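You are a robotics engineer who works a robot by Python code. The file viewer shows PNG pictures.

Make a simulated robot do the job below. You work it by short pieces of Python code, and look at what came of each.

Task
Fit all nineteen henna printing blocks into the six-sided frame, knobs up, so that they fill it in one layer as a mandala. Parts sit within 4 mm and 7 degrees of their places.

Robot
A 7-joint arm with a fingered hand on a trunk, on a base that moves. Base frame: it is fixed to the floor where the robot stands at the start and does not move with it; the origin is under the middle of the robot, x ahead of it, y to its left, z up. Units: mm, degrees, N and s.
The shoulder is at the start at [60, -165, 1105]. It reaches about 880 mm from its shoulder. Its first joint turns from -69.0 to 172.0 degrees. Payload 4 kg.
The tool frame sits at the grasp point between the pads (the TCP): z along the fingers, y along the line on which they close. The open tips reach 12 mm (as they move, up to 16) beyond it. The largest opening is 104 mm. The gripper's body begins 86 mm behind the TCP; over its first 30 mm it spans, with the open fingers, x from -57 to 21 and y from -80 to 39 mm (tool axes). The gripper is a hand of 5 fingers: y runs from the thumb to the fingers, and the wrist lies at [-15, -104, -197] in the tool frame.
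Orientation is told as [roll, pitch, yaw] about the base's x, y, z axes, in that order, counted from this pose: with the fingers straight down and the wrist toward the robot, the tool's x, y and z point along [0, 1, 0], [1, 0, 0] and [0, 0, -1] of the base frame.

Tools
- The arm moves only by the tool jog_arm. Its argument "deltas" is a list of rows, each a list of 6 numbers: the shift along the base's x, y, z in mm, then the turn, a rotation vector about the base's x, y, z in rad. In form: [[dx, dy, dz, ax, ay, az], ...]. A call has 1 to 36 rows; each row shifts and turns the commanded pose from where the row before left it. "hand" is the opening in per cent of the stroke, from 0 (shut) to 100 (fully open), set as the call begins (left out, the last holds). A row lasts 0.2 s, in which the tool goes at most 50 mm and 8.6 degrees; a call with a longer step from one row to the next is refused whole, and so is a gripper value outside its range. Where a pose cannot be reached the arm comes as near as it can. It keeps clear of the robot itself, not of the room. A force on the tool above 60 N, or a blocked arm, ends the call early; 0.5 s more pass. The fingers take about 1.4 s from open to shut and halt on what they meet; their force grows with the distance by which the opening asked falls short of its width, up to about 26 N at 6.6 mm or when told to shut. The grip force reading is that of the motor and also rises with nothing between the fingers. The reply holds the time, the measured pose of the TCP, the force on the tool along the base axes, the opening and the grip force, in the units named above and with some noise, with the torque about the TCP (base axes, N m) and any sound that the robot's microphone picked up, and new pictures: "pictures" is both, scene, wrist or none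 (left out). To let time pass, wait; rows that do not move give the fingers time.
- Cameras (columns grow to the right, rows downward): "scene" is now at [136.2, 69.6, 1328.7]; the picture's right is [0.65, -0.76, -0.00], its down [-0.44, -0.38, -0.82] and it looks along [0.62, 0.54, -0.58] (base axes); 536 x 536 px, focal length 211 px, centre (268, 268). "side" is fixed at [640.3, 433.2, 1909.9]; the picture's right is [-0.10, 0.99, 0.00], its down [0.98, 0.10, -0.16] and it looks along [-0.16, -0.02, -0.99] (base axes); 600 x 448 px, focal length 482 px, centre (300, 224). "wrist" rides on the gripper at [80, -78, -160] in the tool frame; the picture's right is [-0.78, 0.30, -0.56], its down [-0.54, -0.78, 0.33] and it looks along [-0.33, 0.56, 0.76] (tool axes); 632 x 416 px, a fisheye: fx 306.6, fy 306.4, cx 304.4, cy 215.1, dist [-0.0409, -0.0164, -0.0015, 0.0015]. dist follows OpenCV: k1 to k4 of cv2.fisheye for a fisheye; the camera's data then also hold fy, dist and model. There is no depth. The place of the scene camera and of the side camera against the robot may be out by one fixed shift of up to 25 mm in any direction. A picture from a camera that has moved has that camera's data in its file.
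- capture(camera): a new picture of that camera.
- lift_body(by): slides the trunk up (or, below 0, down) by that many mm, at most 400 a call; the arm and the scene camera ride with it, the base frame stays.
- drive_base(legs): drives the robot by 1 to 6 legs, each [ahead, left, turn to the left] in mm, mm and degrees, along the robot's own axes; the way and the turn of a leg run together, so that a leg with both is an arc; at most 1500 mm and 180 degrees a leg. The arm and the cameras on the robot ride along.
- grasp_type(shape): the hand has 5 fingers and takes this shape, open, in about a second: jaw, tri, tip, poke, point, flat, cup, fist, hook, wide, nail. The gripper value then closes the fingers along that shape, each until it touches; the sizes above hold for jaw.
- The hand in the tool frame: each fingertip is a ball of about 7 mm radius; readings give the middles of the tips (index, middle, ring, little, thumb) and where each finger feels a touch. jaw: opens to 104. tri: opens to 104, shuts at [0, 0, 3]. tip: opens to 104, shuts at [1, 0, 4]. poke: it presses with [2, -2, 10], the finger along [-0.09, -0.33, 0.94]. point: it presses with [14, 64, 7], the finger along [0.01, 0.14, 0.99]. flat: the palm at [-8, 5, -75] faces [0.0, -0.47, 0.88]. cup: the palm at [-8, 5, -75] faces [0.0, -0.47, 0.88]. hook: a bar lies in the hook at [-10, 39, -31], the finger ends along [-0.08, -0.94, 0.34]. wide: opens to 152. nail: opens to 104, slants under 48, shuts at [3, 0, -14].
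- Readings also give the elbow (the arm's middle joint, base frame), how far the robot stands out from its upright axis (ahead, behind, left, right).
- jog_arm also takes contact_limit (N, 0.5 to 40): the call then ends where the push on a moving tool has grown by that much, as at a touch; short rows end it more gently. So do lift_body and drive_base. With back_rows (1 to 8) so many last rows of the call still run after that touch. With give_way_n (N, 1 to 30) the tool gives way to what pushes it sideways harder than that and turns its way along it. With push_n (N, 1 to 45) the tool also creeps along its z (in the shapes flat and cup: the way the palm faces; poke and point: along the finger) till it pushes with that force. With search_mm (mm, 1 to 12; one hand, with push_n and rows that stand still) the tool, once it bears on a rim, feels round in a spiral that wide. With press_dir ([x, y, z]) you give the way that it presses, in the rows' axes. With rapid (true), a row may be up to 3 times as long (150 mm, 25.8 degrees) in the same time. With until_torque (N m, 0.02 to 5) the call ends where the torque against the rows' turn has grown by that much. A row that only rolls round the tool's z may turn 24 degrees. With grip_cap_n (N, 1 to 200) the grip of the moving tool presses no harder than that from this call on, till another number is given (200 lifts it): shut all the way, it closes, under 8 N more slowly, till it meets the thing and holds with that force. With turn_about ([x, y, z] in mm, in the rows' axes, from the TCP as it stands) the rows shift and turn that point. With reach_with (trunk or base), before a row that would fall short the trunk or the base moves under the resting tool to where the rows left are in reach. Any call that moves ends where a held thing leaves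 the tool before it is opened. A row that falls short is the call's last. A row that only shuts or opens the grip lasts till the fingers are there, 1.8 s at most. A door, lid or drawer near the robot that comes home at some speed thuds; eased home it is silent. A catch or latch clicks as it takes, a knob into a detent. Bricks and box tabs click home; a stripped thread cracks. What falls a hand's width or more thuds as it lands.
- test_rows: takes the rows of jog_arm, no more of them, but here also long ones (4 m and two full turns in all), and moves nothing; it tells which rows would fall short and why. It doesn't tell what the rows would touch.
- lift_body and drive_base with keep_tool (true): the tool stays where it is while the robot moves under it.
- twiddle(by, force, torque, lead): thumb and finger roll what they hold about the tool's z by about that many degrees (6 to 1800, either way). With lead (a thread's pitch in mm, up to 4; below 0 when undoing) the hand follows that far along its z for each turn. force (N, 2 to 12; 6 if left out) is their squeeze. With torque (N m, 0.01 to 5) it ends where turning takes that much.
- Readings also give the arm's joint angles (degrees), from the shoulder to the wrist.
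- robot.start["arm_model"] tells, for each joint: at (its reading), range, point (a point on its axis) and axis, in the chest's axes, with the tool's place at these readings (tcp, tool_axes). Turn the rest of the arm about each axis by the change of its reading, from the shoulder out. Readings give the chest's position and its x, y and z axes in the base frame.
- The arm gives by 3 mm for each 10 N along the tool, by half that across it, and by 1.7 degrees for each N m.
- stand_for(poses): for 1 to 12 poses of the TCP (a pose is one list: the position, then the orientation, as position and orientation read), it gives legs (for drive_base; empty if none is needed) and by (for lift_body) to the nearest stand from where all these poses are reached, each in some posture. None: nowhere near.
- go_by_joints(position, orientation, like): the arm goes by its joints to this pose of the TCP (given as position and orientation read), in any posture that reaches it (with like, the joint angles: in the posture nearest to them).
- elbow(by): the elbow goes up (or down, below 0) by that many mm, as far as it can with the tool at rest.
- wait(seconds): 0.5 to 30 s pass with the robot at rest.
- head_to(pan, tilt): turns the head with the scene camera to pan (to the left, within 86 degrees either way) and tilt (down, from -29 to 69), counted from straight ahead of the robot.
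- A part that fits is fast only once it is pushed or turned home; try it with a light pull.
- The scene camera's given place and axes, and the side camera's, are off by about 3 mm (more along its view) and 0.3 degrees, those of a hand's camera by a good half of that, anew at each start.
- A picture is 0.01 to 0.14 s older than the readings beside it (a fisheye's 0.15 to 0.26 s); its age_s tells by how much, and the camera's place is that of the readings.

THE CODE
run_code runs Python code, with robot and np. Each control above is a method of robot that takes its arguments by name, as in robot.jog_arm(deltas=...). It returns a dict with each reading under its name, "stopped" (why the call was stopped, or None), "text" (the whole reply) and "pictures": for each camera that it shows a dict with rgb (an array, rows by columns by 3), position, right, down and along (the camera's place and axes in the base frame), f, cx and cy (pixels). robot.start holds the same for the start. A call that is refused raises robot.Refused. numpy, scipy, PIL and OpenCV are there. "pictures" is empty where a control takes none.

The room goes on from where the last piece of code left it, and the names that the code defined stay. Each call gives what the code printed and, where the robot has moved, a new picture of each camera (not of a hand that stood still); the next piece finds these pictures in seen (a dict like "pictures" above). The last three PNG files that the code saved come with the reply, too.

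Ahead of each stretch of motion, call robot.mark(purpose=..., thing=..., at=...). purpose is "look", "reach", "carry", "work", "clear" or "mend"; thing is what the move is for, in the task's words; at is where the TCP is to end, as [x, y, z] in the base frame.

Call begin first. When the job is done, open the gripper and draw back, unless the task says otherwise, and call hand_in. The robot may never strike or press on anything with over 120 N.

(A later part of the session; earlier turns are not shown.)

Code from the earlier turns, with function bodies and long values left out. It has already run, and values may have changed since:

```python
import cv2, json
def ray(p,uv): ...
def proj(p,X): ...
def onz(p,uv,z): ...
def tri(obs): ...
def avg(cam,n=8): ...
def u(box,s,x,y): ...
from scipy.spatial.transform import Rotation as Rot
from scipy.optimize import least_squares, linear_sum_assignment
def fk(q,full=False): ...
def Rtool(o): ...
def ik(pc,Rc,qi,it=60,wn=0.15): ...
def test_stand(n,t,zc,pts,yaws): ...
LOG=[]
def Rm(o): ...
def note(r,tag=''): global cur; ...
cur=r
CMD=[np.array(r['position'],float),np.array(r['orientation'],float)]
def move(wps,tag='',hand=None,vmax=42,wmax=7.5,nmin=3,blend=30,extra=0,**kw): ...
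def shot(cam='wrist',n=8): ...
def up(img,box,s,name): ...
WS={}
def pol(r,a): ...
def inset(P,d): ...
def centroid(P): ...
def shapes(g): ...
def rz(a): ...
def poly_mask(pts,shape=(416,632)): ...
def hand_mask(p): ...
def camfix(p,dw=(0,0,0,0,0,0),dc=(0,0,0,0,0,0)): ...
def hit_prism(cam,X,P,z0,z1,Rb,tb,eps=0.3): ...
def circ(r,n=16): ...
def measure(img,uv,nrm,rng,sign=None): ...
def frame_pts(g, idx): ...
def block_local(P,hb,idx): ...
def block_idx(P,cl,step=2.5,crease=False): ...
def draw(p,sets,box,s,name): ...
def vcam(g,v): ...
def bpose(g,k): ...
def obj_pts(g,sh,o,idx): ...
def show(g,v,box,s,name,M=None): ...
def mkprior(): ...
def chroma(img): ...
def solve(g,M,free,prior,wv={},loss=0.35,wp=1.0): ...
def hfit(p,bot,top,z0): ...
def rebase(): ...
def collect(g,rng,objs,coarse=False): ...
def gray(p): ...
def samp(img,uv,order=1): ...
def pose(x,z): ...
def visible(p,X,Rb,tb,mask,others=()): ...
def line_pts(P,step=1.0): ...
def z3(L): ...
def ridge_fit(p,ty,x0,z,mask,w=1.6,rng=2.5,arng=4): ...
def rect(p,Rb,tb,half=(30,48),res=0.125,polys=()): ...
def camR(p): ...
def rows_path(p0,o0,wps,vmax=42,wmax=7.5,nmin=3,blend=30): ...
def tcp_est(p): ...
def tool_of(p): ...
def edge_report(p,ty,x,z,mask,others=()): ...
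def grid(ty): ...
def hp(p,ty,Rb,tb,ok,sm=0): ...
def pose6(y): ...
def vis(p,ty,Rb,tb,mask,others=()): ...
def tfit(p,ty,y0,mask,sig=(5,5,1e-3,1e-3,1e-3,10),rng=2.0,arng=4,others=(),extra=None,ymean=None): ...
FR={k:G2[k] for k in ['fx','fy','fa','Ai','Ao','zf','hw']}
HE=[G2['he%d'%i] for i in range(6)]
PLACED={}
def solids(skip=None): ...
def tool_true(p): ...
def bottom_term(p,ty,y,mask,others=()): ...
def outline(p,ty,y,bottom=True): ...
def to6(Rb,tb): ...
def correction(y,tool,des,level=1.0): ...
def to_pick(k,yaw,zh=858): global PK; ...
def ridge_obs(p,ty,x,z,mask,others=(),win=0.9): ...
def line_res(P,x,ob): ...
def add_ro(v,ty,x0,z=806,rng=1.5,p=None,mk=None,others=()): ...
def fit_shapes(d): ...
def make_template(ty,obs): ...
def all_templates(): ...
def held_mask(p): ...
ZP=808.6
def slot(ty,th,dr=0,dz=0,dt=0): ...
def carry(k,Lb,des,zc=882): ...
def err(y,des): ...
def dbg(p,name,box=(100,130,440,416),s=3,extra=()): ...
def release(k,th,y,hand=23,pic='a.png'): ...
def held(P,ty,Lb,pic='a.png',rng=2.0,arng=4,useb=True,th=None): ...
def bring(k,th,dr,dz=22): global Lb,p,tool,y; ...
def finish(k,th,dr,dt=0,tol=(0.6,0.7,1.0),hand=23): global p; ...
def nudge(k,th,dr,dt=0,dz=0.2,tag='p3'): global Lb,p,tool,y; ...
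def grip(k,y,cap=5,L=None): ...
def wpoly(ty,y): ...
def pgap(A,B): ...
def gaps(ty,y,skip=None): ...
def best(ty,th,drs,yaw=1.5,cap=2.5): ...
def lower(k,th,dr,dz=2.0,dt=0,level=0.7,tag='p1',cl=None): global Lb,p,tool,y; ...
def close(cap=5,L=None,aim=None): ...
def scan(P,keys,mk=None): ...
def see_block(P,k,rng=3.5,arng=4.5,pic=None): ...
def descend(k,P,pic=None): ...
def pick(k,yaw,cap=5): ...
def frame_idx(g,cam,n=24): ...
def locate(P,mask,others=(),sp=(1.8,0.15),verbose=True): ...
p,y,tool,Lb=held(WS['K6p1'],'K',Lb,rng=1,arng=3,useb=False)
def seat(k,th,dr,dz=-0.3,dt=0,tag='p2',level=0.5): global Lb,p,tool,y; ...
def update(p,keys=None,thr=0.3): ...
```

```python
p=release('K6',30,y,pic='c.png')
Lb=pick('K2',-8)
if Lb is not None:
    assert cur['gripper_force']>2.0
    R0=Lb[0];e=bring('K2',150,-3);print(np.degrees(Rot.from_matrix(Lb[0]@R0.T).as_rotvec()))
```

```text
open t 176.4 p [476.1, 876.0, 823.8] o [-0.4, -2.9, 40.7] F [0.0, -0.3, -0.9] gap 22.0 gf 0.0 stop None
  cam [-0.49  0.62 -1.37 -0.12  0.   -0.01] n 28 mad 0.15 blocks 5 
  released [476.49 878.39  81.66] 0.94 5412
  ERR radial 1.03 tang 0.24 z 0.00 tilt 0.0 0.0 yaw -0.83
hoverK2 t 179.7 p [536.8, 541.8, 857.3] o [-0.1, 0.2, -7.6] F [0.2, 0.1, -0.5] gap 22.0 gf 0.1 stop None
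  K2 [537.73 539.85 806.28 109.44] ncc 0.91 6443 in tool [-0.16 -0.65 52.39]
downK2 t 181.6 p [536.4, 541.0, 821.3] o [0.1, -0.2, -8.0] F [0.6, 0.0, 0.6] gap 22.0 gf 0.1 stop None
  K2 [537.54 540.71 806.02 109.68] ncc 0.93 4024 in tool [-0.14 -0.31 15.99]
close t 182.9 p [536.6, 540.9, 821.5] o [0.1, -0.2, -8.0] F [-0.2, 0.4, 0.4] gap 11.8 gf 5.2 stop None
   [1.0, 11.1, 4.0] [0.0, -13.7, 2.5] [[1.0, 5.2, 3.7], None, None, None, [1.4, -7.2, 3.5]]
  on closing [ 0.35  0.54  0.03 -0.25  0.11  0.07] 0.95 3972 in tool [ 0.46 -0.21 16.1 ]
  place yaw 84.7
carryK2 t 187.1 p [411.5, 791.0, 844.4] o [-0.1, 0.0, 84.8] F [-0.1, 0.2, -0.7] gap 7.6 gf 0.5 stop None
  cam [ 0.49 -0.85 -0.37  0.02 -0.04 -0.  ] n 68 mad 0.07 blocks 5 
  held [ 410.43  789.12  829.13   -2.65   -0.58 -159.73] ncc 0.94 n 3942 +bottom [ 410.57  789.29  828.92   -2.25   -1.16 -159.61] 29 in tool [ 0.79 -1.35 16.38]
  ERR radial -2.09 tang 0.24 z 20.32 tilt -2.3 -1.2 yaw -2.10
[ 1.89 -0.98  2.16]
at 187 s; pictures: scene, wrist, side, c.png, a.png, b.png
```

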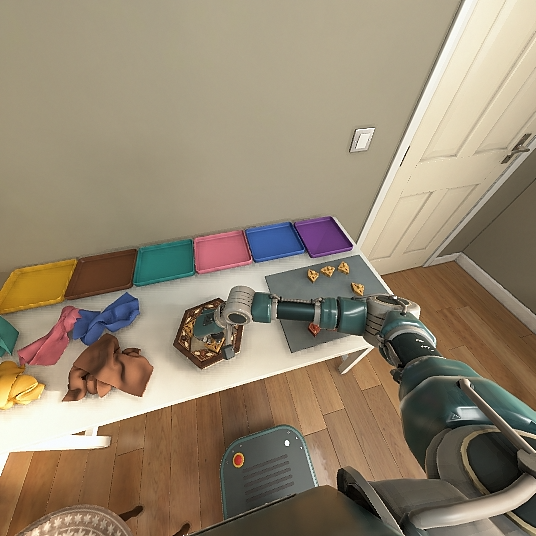

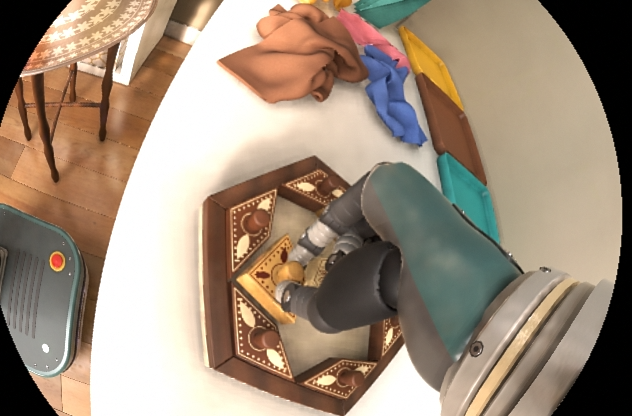

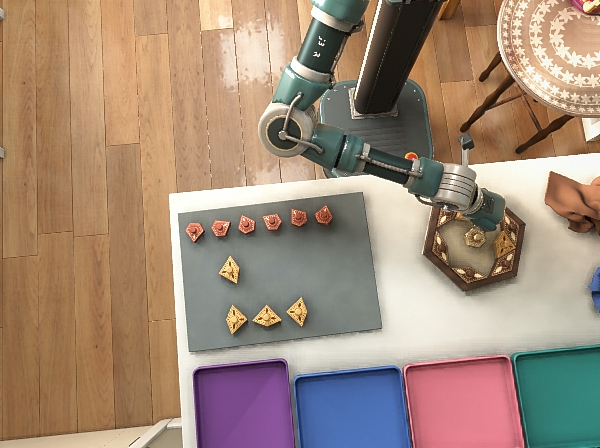

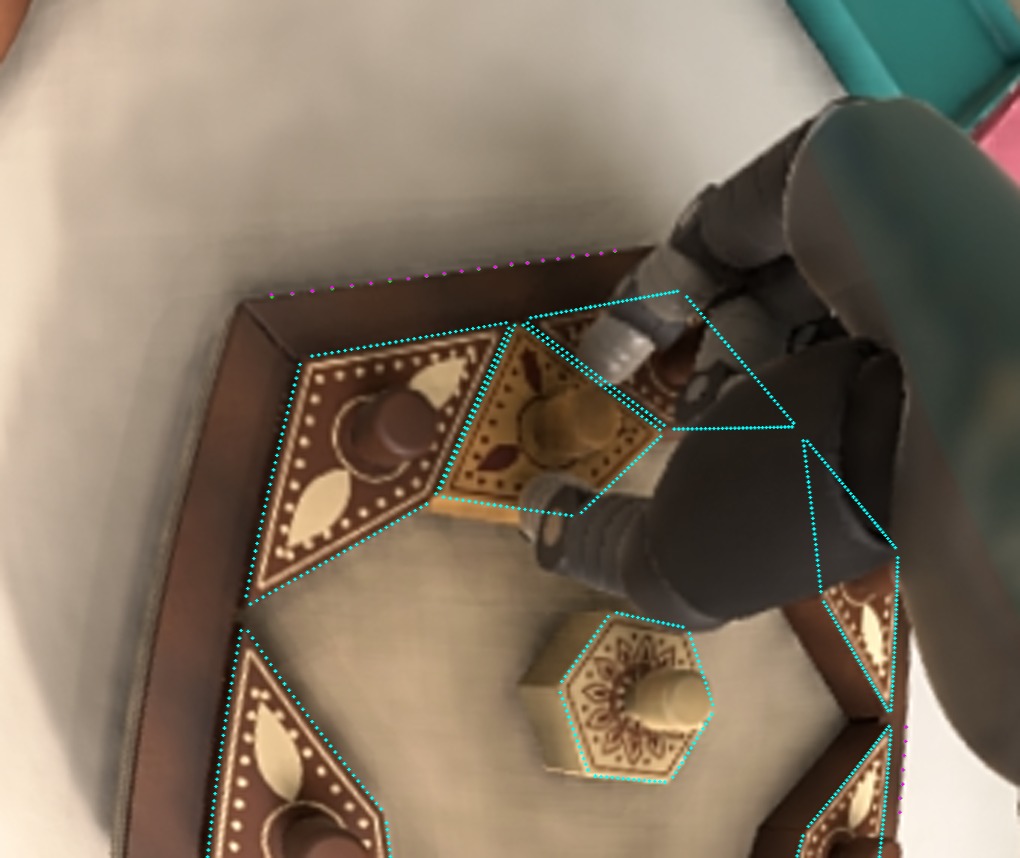

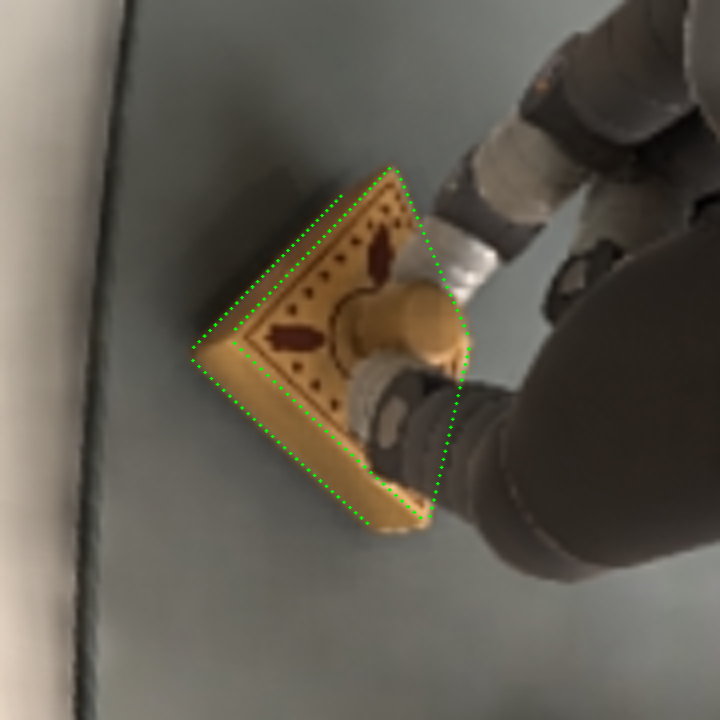

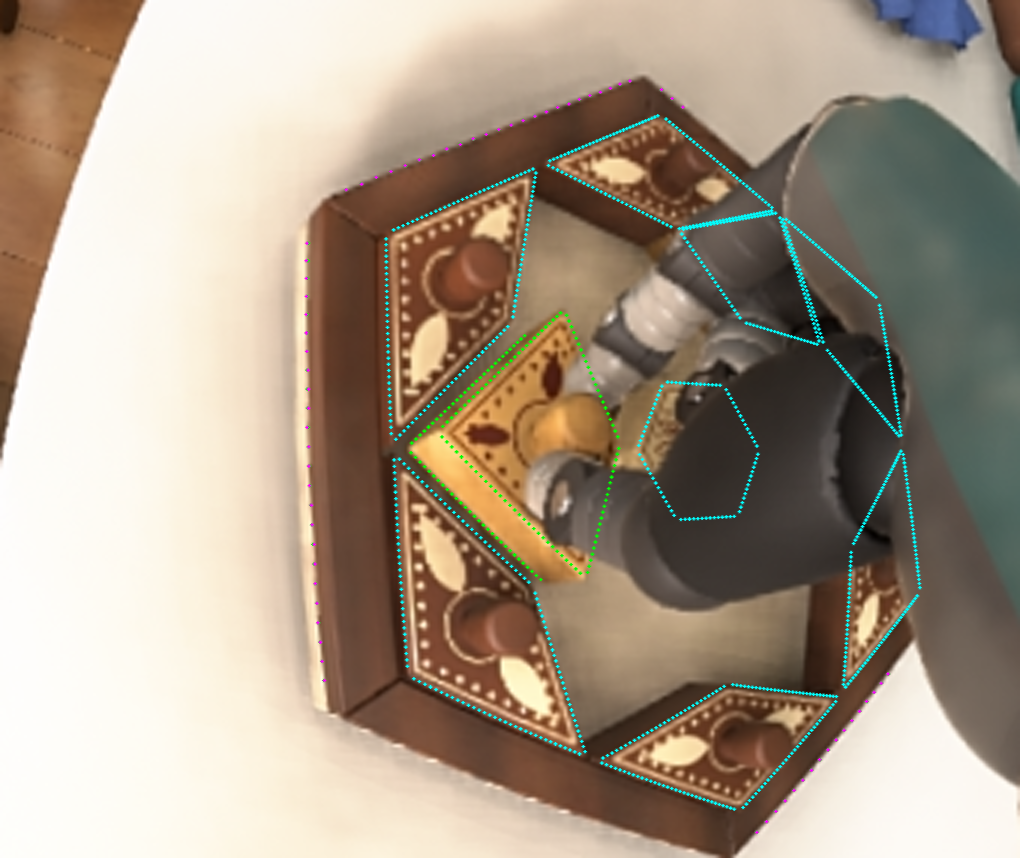

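```python
def lower(k,th,dr,dz=2.0,dt=0,level=0.7,tag='p1',cl=None,**kw):
    global p,y,tool,Lb
    pn,on=correction(y,tool,slot(k[0],th,dr,dz,dt),level=level);R0=Lb[0]
    if cl: kw['contact_limit']=cl
    r=move([(np.r_[pn[:2],CMD[0][2]-0.08*(CMD[0][2]-pn[2])],on),(pn,on)],'low'+k,vmax=4.5,wmax=3,blend=1.2,extra=2,**kw)
    P=shot(n=12);WS[k+tag]=P
    p,y,tool,Lb=held(P,k[0],Lb,rng=2,arng=6,useb=False);print('  turned in hand',np.degrees(Rot.from_matrix(Lb[0]@R0.T).as_rotvec()),gaps(k[0],y))
    return err(y,slot(k[0],th))
print(cur['fingertips'][0],cur['fingertips'][4],cur.get('touch'))
e=lower('K2',150,-3.2,cl=3,hand=0,grip_cap_n=5)
print(cur['fingertips'][0],cur['fingertips'][4],cur.get('touch'))
```

```text
[1.7, 12.2, 5.2] [-0.4, -14.3, 2.4] [[1.6, 5.6, 4.8], None, None, None, [0.2, -6.2, 3.7]]
  shift [  1.15   0.24 -18.3 ] turn [1.55 0.87 2.1 ]
lowK2 t 189.5 p [413.2, 789.7, 827.4] o [0.9, -1.7, 86.7] F [-0.6, -1.1, -0.4] gap 8.6 gf 3.1 stop None
  cam [-0.33 -1.38 -0.64  0.02  0.04 -0.06] n 62 mad 0.09 blocks 4 
  held [ 411.21  789.37  810.69   -1.37    0.18 -156.82] ncc 0.94 n 4002 in tool [ 0.96 -1.38 16.43]
  turned in hand [ 0.98  0.53 -0.82] {'wall': 3.54, 'R6': 2.22, 'R5': 3.17}
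  ERR radial -2.70 tang 0.41 z 2.09 tilt -1.4 0.2 yaw 0.70
[0.8, 10.9, 3.9] [0.9, -13.2, 3.1] [[1.4, 6.2, 4.7], None, None, None, [0.6, -6.7, 2.8]]
at 190 s; pictures: scene, wrist, side, a.png
```

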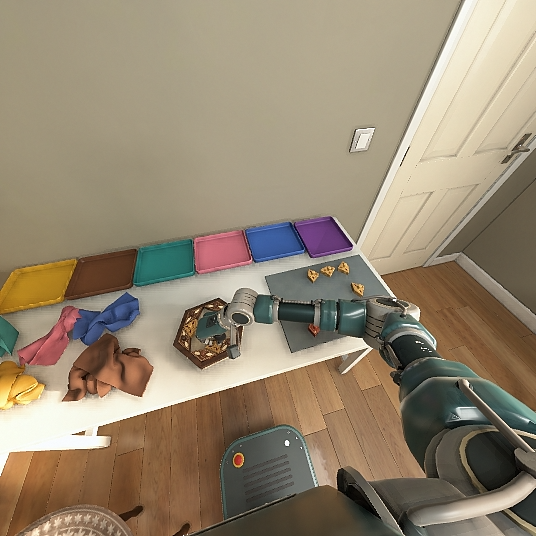

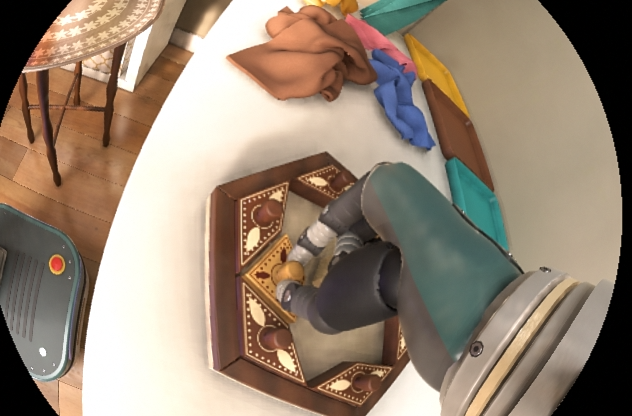

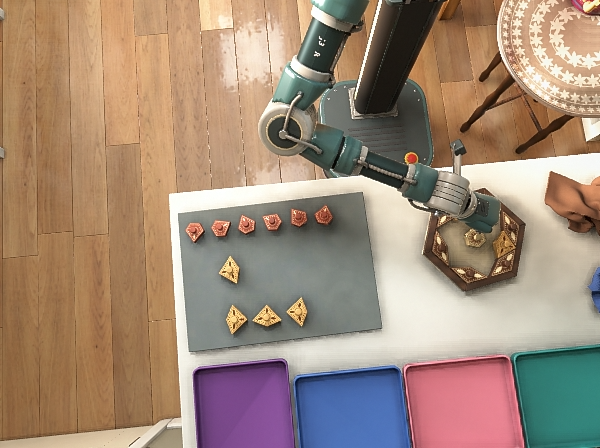

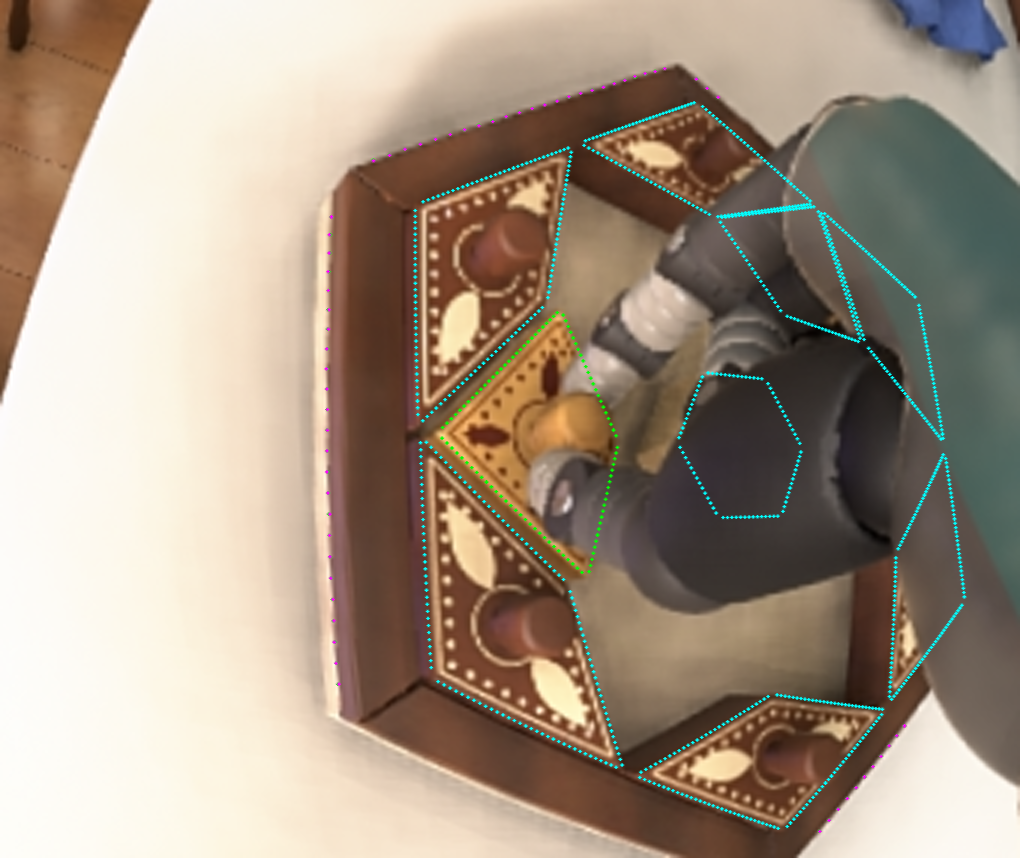

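```python
HANDC=[0,5]
def finish(k,th,dr,dt=0,lo=0.45,ty=1.3,hand=22):
    global p
    e=seat(k,th,dr,dt=dt)
    if e[0]>dr-1.0+lo and e[0]<dr+1 and abs(e[1]-dt)<0.7 and abs(e[5])<ty and e[2]<0.9:
        p=release(k,th,y,hand=hand,pic='a.png');return True
    print('NOT RELEASED');return False
finish('K2',150,1.1)
```

```text
shift [-3.69 -1.28 -2.38] turn [ 0.68 -0.1  -0.7 ]
setK2 t 190.9 p [409.9, 788.4, 825.8] o [1.0, -2.2, 86.1] F [0.3, -0.8, -0.6] gap 8.6 gf 2.6 stop None
  mean F [0.23, -0.11, -0.26]
  cam [-0.76 -0.13 -0.21  0.04  0.    0.04] n 61 mad 0.10 blocks 4 
  held [ 407.95  789.03  809.06   -0.26    0.39 -157.57] ncc 0.94 n 4016 in tool [ 1.03 -1.21 16.47]
  turned in hand [-0.58  0.14  0.24] {'wall': 0.4, 'R6': 0.99, 'R5': 0.63}
  ERR radial 0.43 tang -0.52 z 0.46 tilt -0.3 0.4 yaw -0.06
NOT RELEASED
at 191 s; pictures: scene, wrist, side, a.png
```

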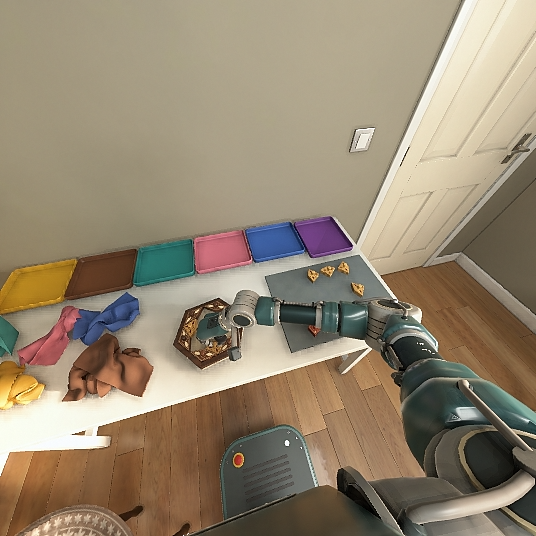

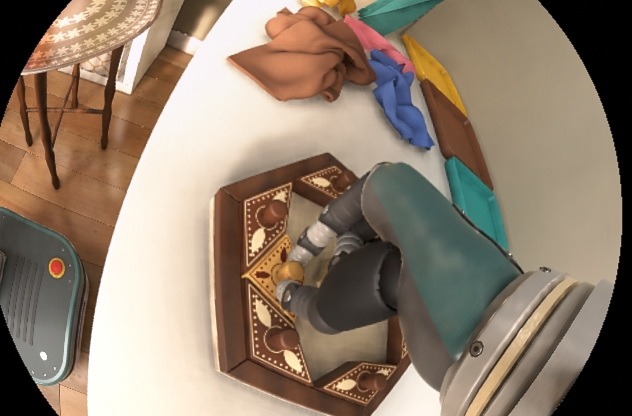

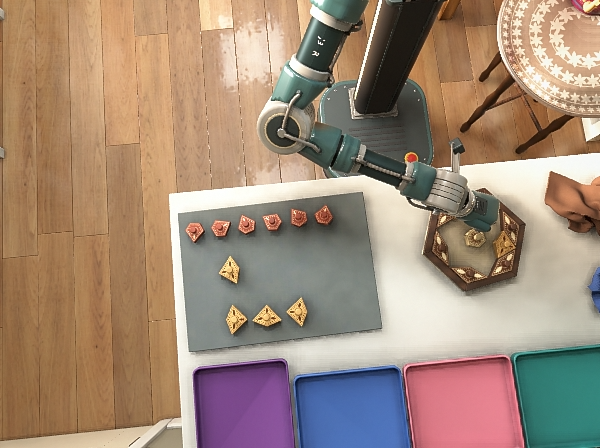

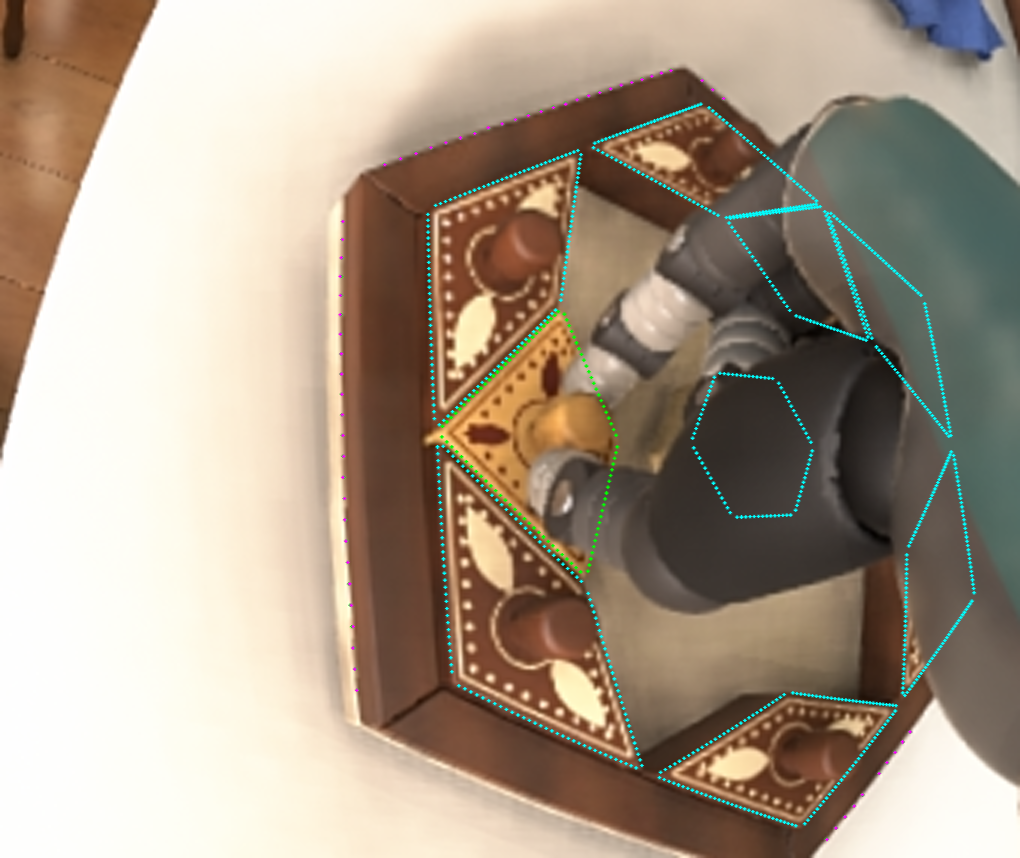

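```python
e=nudge('K2',150,1.3,dz=-0.6);print(gaps('K',y))
if e[0]>0.6 and abs(e[5])<1.5: p=release('K2',150,y,hand=22)
```

```text
shift [-0.6  -0.81 -0.6 ] turn [0.   0.   0.06]
homeK2 t 192.0 p [410.2, 788.1, 825.5] o [1.0, -2.2, 86.1] F [0.7, 0.3, 1.2] gap 8.5 gf 2.8 stop None
  mean F [0.78, -0.1, 0.75]
  cam [ 0.27 -1.68 -1.04  0.04  0.05 -0.06] n 61 mad 0.08 blocks 4 R4[-0.1  0.2  0.5]
  held [ 407.74  788.35  808.77   -0.05    1.26 -157.77] ncc 0.95 n 3974 in tool [ 0.78 -1.01 16.53]
  ERR radial 0.88 tang 0.03 z 0.17 tilt -0.1 1.3 yaw -0.26
{'wall': -0.05, 'R6': 0.34, 'R5': 0.66}
open t 193.6 p [409.1, 789.4, 825.2] o [1.0, -2.2, 86.1] F [0.2, -0.5, -0.5] gap 25.1 gf 0.0 stop None
  cam [ 0.64 -1.51 -1.65  0.03  0.   -0.01] n 61 mad 0.09 blocks 4 
  released [ 408.03  788.33 -158.09] 0.95 4219
  ERR radial 0.63 tang 0.16 z 0.00 tilt 0.0 0.0 yaw -0.57
at 194 s; pictures: scene, wrist, side, a.png
```

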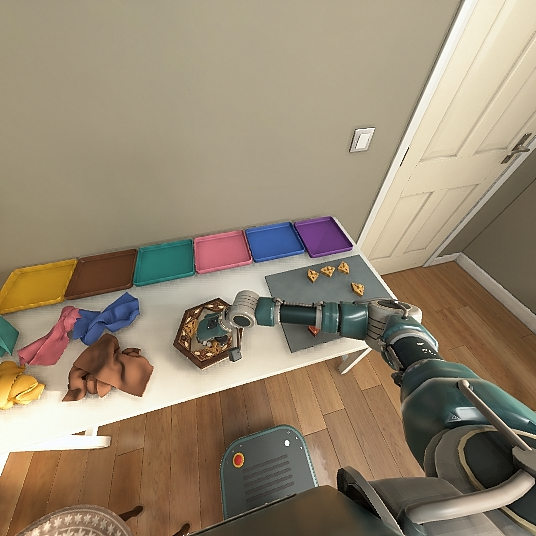

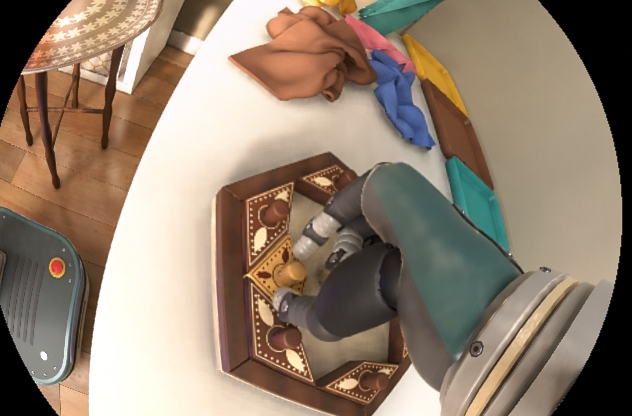

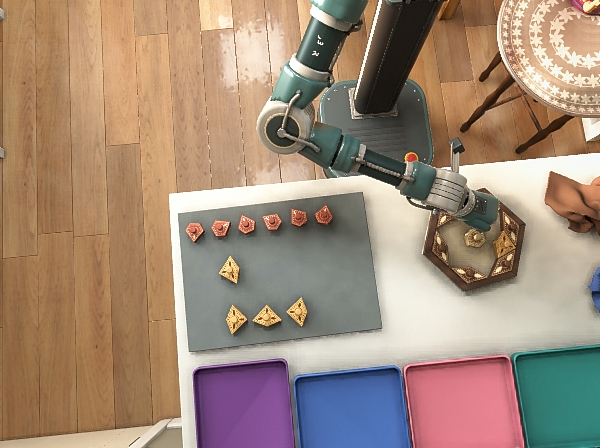

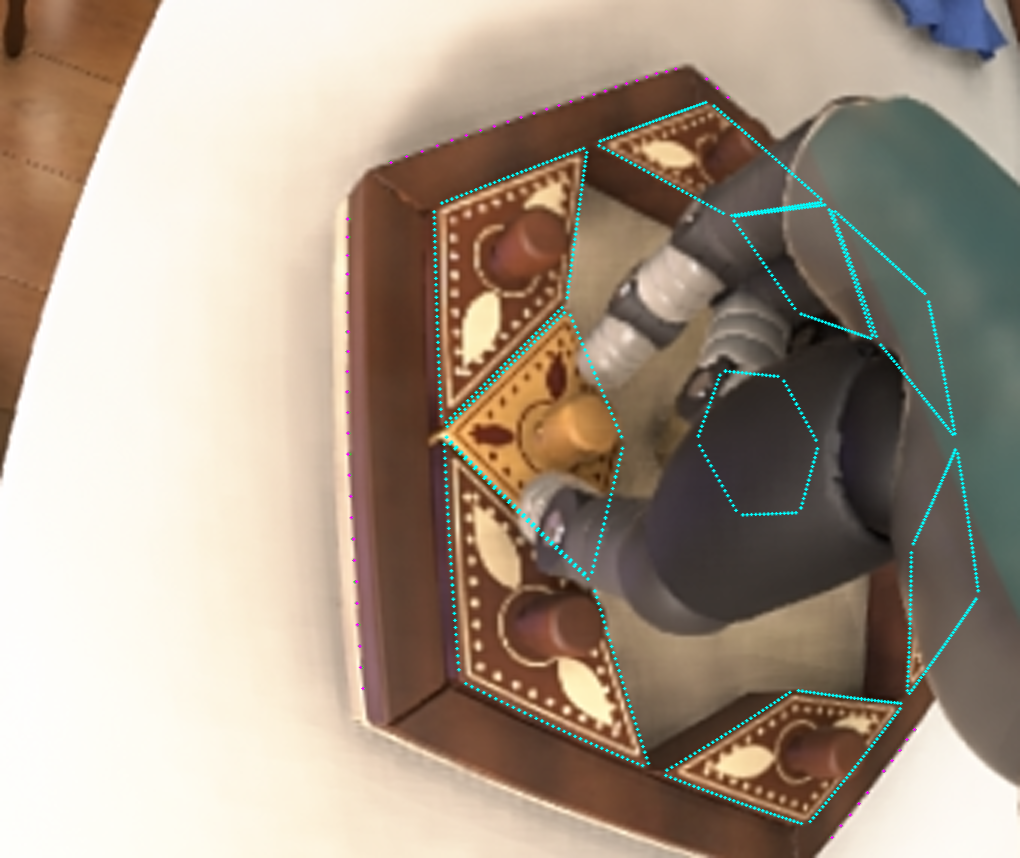

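```python
def bring(k,th,dr,dz=23,dt=0):
    global p,y,tool,Lb
    R0=Lb[0];P=carry(k,Lb,slot(k[0],th,dr,dz,dt))
    p,y,tool,Lb=held(P,k[0],Lb,'b.png',rng=2.5,arng=6);print('  turned in hand',np.degrees(Rot.from_matrix(Lb[0]@R0.T).as_rotvec()))
    return err(y,slot(k[0],th))
Lb=pick('K5',10)
if Lb is not None:
    e=bring('K5',270,-3)
    if abs(Lb[1][0])<2.3: e=lower('K5',270,-3,cl=3)
```

```text
hoverK5 t 197.7 p [677.9, 429.0, 855.4] o [-0.1, -0.1, 10.2] F [0.2, -0.3, 0.1] gap 25.1 gf 0.0 stop None
  K5 [676.95 427.61 806.63 -83.11] ncc 0.89 6351 in tool [-1.76 -2.44 51.21]
downK5 t 199.8 p [675.3, 427.5, 821.3] o [-0.1, -0.1, 10.2] F [0.6, 0.1, 1.0] gap 25.1 gf 0.0 stop None
  K5 [676.62 426.52 805.92 -83.1 ] ncc 0.87 3907 in tool [-0.35 -0.11 16.19]
close t 202.1 p [675.0, 428.4, 821.2] o [-0.1, -0.1, 10.2] F [-0.1, -0.6, -0.1] gap 12.6 gf 4.6 stop None
   [0.5, 13.0, 2.8] [-0.2, -13.2, 3.3] [[1.1, 7.6, 4.2], None, None, None, [0.5, -5.5, 4.0]]
  on closing [-1.37  1.83 -0.17  0.9   0.84  0.61] 0.89 4311 in tool [ 0.73  0.7  15.21]
  place yaw 55.1
carryK5 t 205.6 p [516.2, 774.5, 847.2] o [0.0, -0.1, 55.3] F [0.4, -0.1, 0.2] gap 12.6 gf 5.2 stop None
  cam [ 0.72  0.4   0.27  0.01  0.12 -0.02] n 118 mad 0.09 blocks 9 
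  held [516.43 776.67 831.87   0.05   1.4  -37.15] ncc 0.90 n 4339 +bottom [516.57 776.71 831.82  -0.4    0.51 -37.09] 20 in tool [ 0.67  0.89 15.34]
  turned in hand [-0.14 -1.08 -0.22]
  ERR radial -3.77 tang 0.39 z 23.22 tilt -0.4 0.5 yaw 0.43
  shift [  0.27  -0.85 -21.22] turn [ 0.28 -0.36 -0.43]
lowK5 t 208.0 p [516.7, 772.3, 826.8] o [-0.3, -0.4, 54.8] F [0.1, 0.4, -0.2] gap 12.6 gf 4.8 stop None
  cam [ 0.06  0.39 -1.82 -0.11  0.09 -0.02] n 111 mad 0.11 blocks 9 
  held [516.43 775.41 811.22   0.21   0.84 -37.59] ncc 0.90 n 4345 in tool [ 0.72  0.84 15.41]
  turned in hand [-0.01  0.92 -0.02] {'wall': 3.92, 'R3': 3.38, 'R2': 3.81}
  ERR radial -3.09 tang -0.73 z 2.62 tilt 0.2 0.8 yaw -0.08
at 208 s; pictures: scene, wrist, side, b.png, a.png
```

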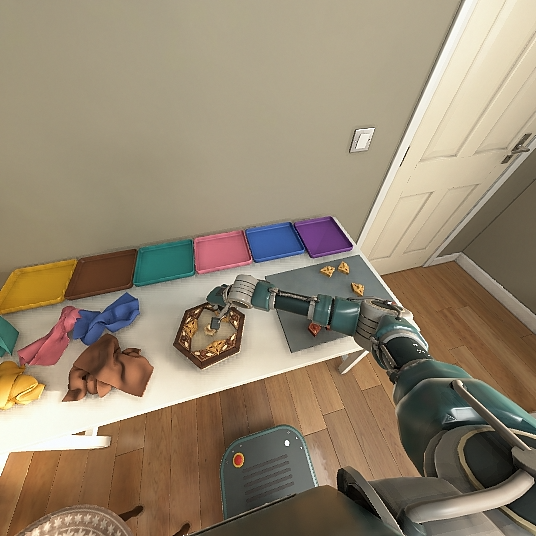

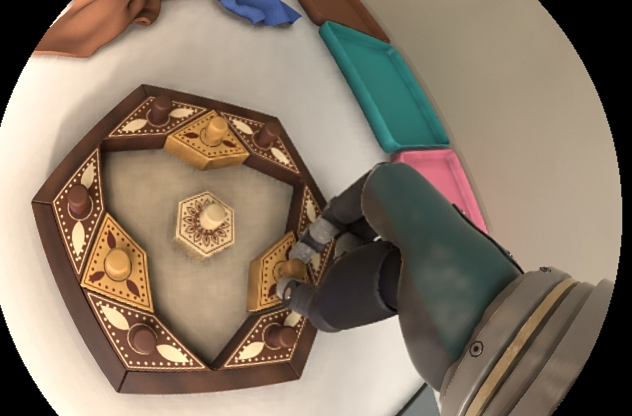

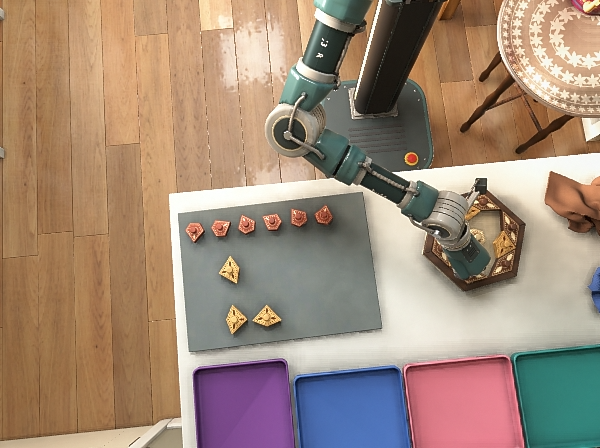

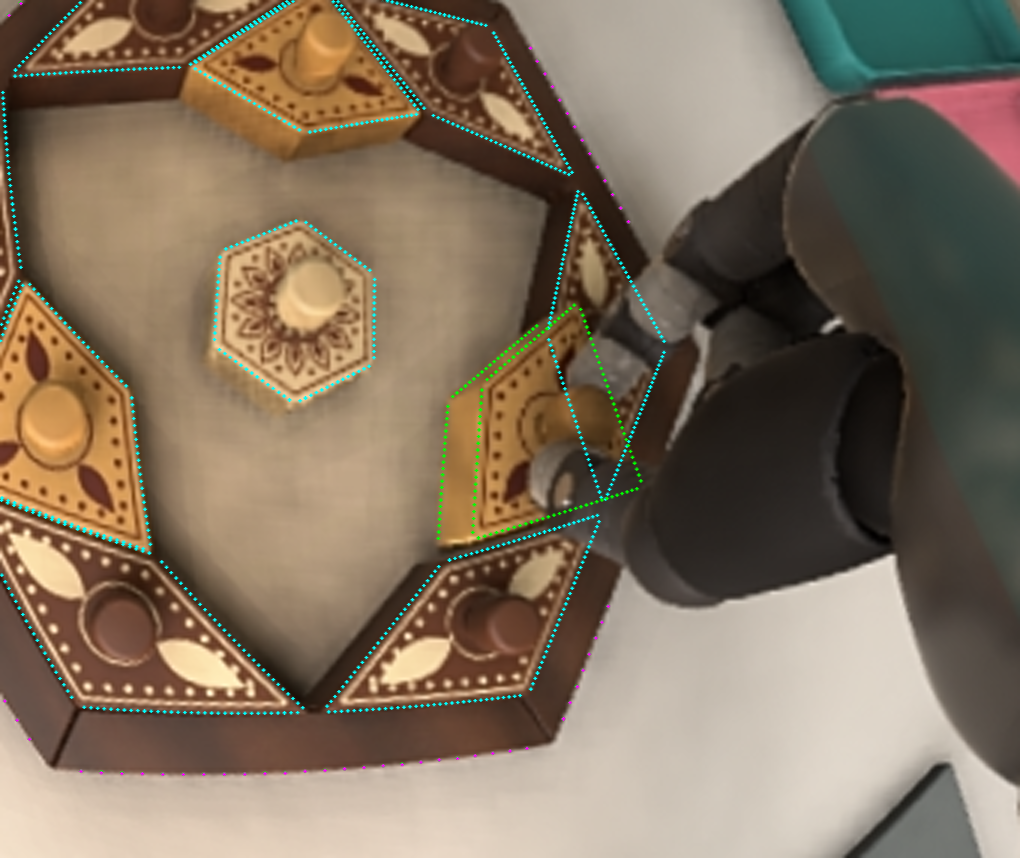

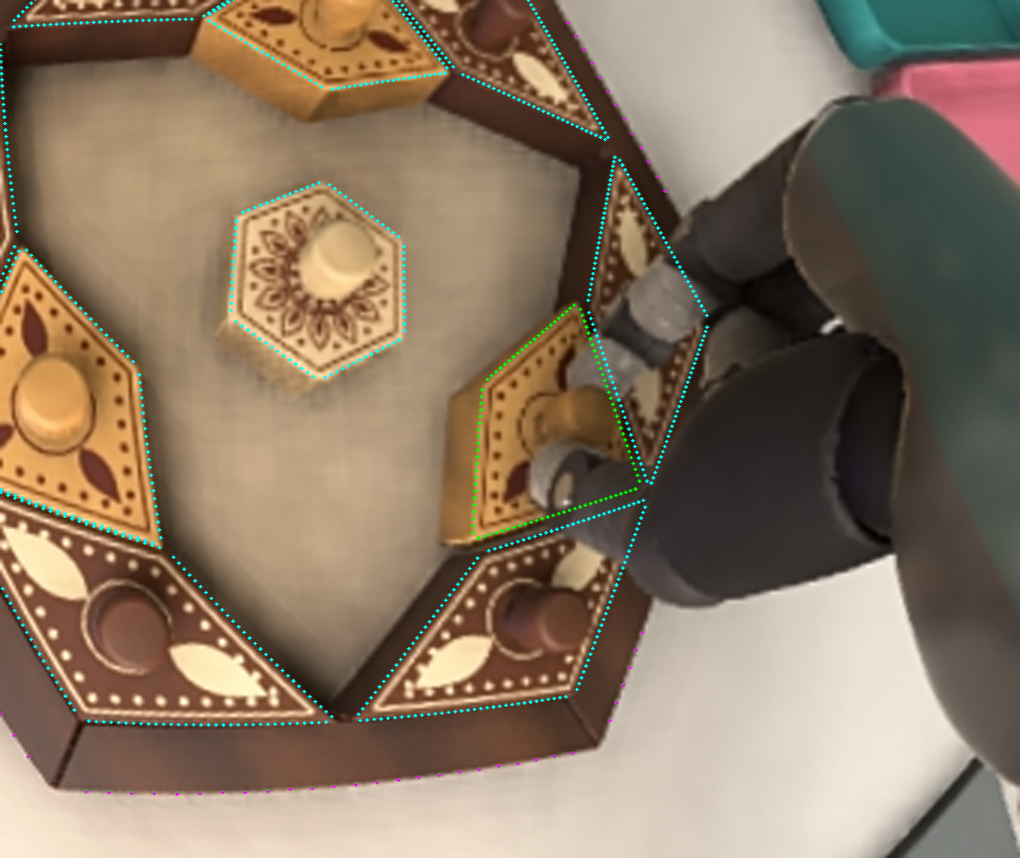

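```python
update(p)
def finishK(k,th,dr=1.25):
    global p
    e=seat(k,th,dr,dz=-0.4)
    if not(0.45<e[0]<2.2 and abs(e[1])<0.7 and abs(e[5])<1.5 and e[2]<0.9):
        if e[2]>1.5: print('HIGH');return False
        e=nudge(k,th,dr,dz=min(0.2,-e[2]));print(gaps(k[0],y))
    if 0.35<e[0]<2.2 and abs(e[1])<0.9 and abs(e[5])<1.8 and e[2]<0.9:
        p=release(k,th,y,hand=22,pic='c.png');return True
    print('NOT RELEASED');return False
def fetch(k,yaw,th):
    global Lb,e
    Lb=pick(k,yaw)
    if Lb is not None:
        e=bring(k,th,-3)
        if abs(Lb[1][0])<2.3: e=lower(k,th,-2.7,cl=3);update(p)
if finishK('K5',270): fetch('K4',0,210)
```

```text
shift [ 3.77 -2.04 -3.02] turn [-0.1  -0.42  0.08]
setK5 t 210.0 p [520.9, 770.8, 824.2] o [-0.6, -0.6, 54.8] F [0.0, 0.7, 1.7] gap 12.7 gf 5.4 stop None
  mean F [-0.69, 0.41, 0.72]
  cam [-0.39 -0.48  0.4  -0.07  0.1   0.05] n 111 mad 0.09 blocks 9 
  held [520.34 773.71 808.75   0.     0.73 -37.92] ncc 0.91 n 4313 in tool [ 1.31  0.87 15.45]
  turned in hand [0.4  0.12 0.32] {'wall': -0.21, 'R3': 1.2, 'R2': 0.28}
  ERR radial 1.05 tang 0.31 z 0.15 tilt 0.0 0.7 yaw -0.41
open t 211.3 p [521.4, 771.1, 823.0] o [-0.6, -0.5, 54.7] F [0.7, 0.1, -0.6] gap 22.3 gf 0.0 stop None
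  cam [ 0.36  1.31 -0.13 -0.06  0.11  0.1 ] n 109 mad 0.11 blocks 9 
  released [520.3  773.57 -37.69] 0.91 4585
  ERR radial 1.10 tang 0.18 z 0.00 tilt 0.0 0.0 yaw -0.18
hoverK4 t 215.8 p [694.7, 356.8, 857.7] o [-0.1, -0.1, 0.0] F [-0.7, -0.2, 0.2] gap 24.7 gf 0.2 stop None
  K4 [ 694.46  357.6   805.83 -172.62] ncc 0.92 6230 in tool [ 1.93 -1.1  52.38]
downK4 t 217.7 p [693.3, 360.4, 821.8] o [-0.1, 0.0, 0.0] F [0.1, 0.4, 0.0] gap 24.7 gf 0.0 stop None
  K4 [ 697.09  357.81  805.74 -172.47] ncc 0.90 4902 in tool [-1.42  0.58 17.  ]
close t 219.0 p [695.3, 357.8, 820.9] o [-0.1, 0.0, 0.0] F [-0.2, -0.1, -1.0] gap 13.0 gf 5.3 stop None
   [-0.2, 9.5, 3.6] [-0.1, -14.6, 2.5] [[0.8, 4.9, 3.3], None, None, None, [-0.5, -7.7, 3.0]]
  on closing [-3.42  0.47 -0.09  0.44  0.04  2.44] 0.92 4282 in tool [-0.14 -2.11 16.17]
  place yaw 72.5
carryK4 t 222.9 p [458.9, 755.7, 848.5] o [0.3, 0.2, 72.4] F [-1.1, 0.0, -0.5] gap 9.8 gf 4.9 stop None
  cam [ 1.08  0.24  1.28  0.05  0.   -0.06] n 44 mad 0.07 blocks 9 
  held [ 458.36  753.77  832.88   -2.66    1.79 -102.86] ncc 0.92 n 3905 +bottom [ 458.34  753.77  832.92   -2.83    1.85 -102.84] 29 in tool [ 0.6  -1.33 16.19]
  turned in hand [ 3.05 -0.03  5.17]
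  ERR radial -4.11 tang -1.93 z 24.32 tilt -2.8 1.9 yaw -5.33
  shift [  1.33  -2.17 -22.27] turn [ 2.09 -1.12  5.32]
lowK4 t 225.7 p [461.6, 751.5, 826.9] o [-0.5, -2.2, 77.5] F [0.4, -0.8, -0.8] gap 8.8 gf 5.0 stop None
  cam [ 0.13 -1.13 -0.49  0.05  0.03 -0.06] n 40 mad 0.08 blocks 7 R1[0.1 0.1 0.4]
  held [460.74 750.66 809.99  -1.72   0.82 -93.59] ncc 0.92 n 4044 in tool [ 0.02 -2.26 16.27]
  turned in hand [ 1.03  0.42 -4.04] {'wall': 2.25, 'R6': 1.06, 'R3': 0.95, 'K2': 2.84, 'K5': 2.57}
  ERR radial -1.35 tang 0.85 z 1.39 tilt -1.7 0.8 yaw 3.92
at 226 s; pictures: scene, wrist, side, c.png, b.png, a.png
```

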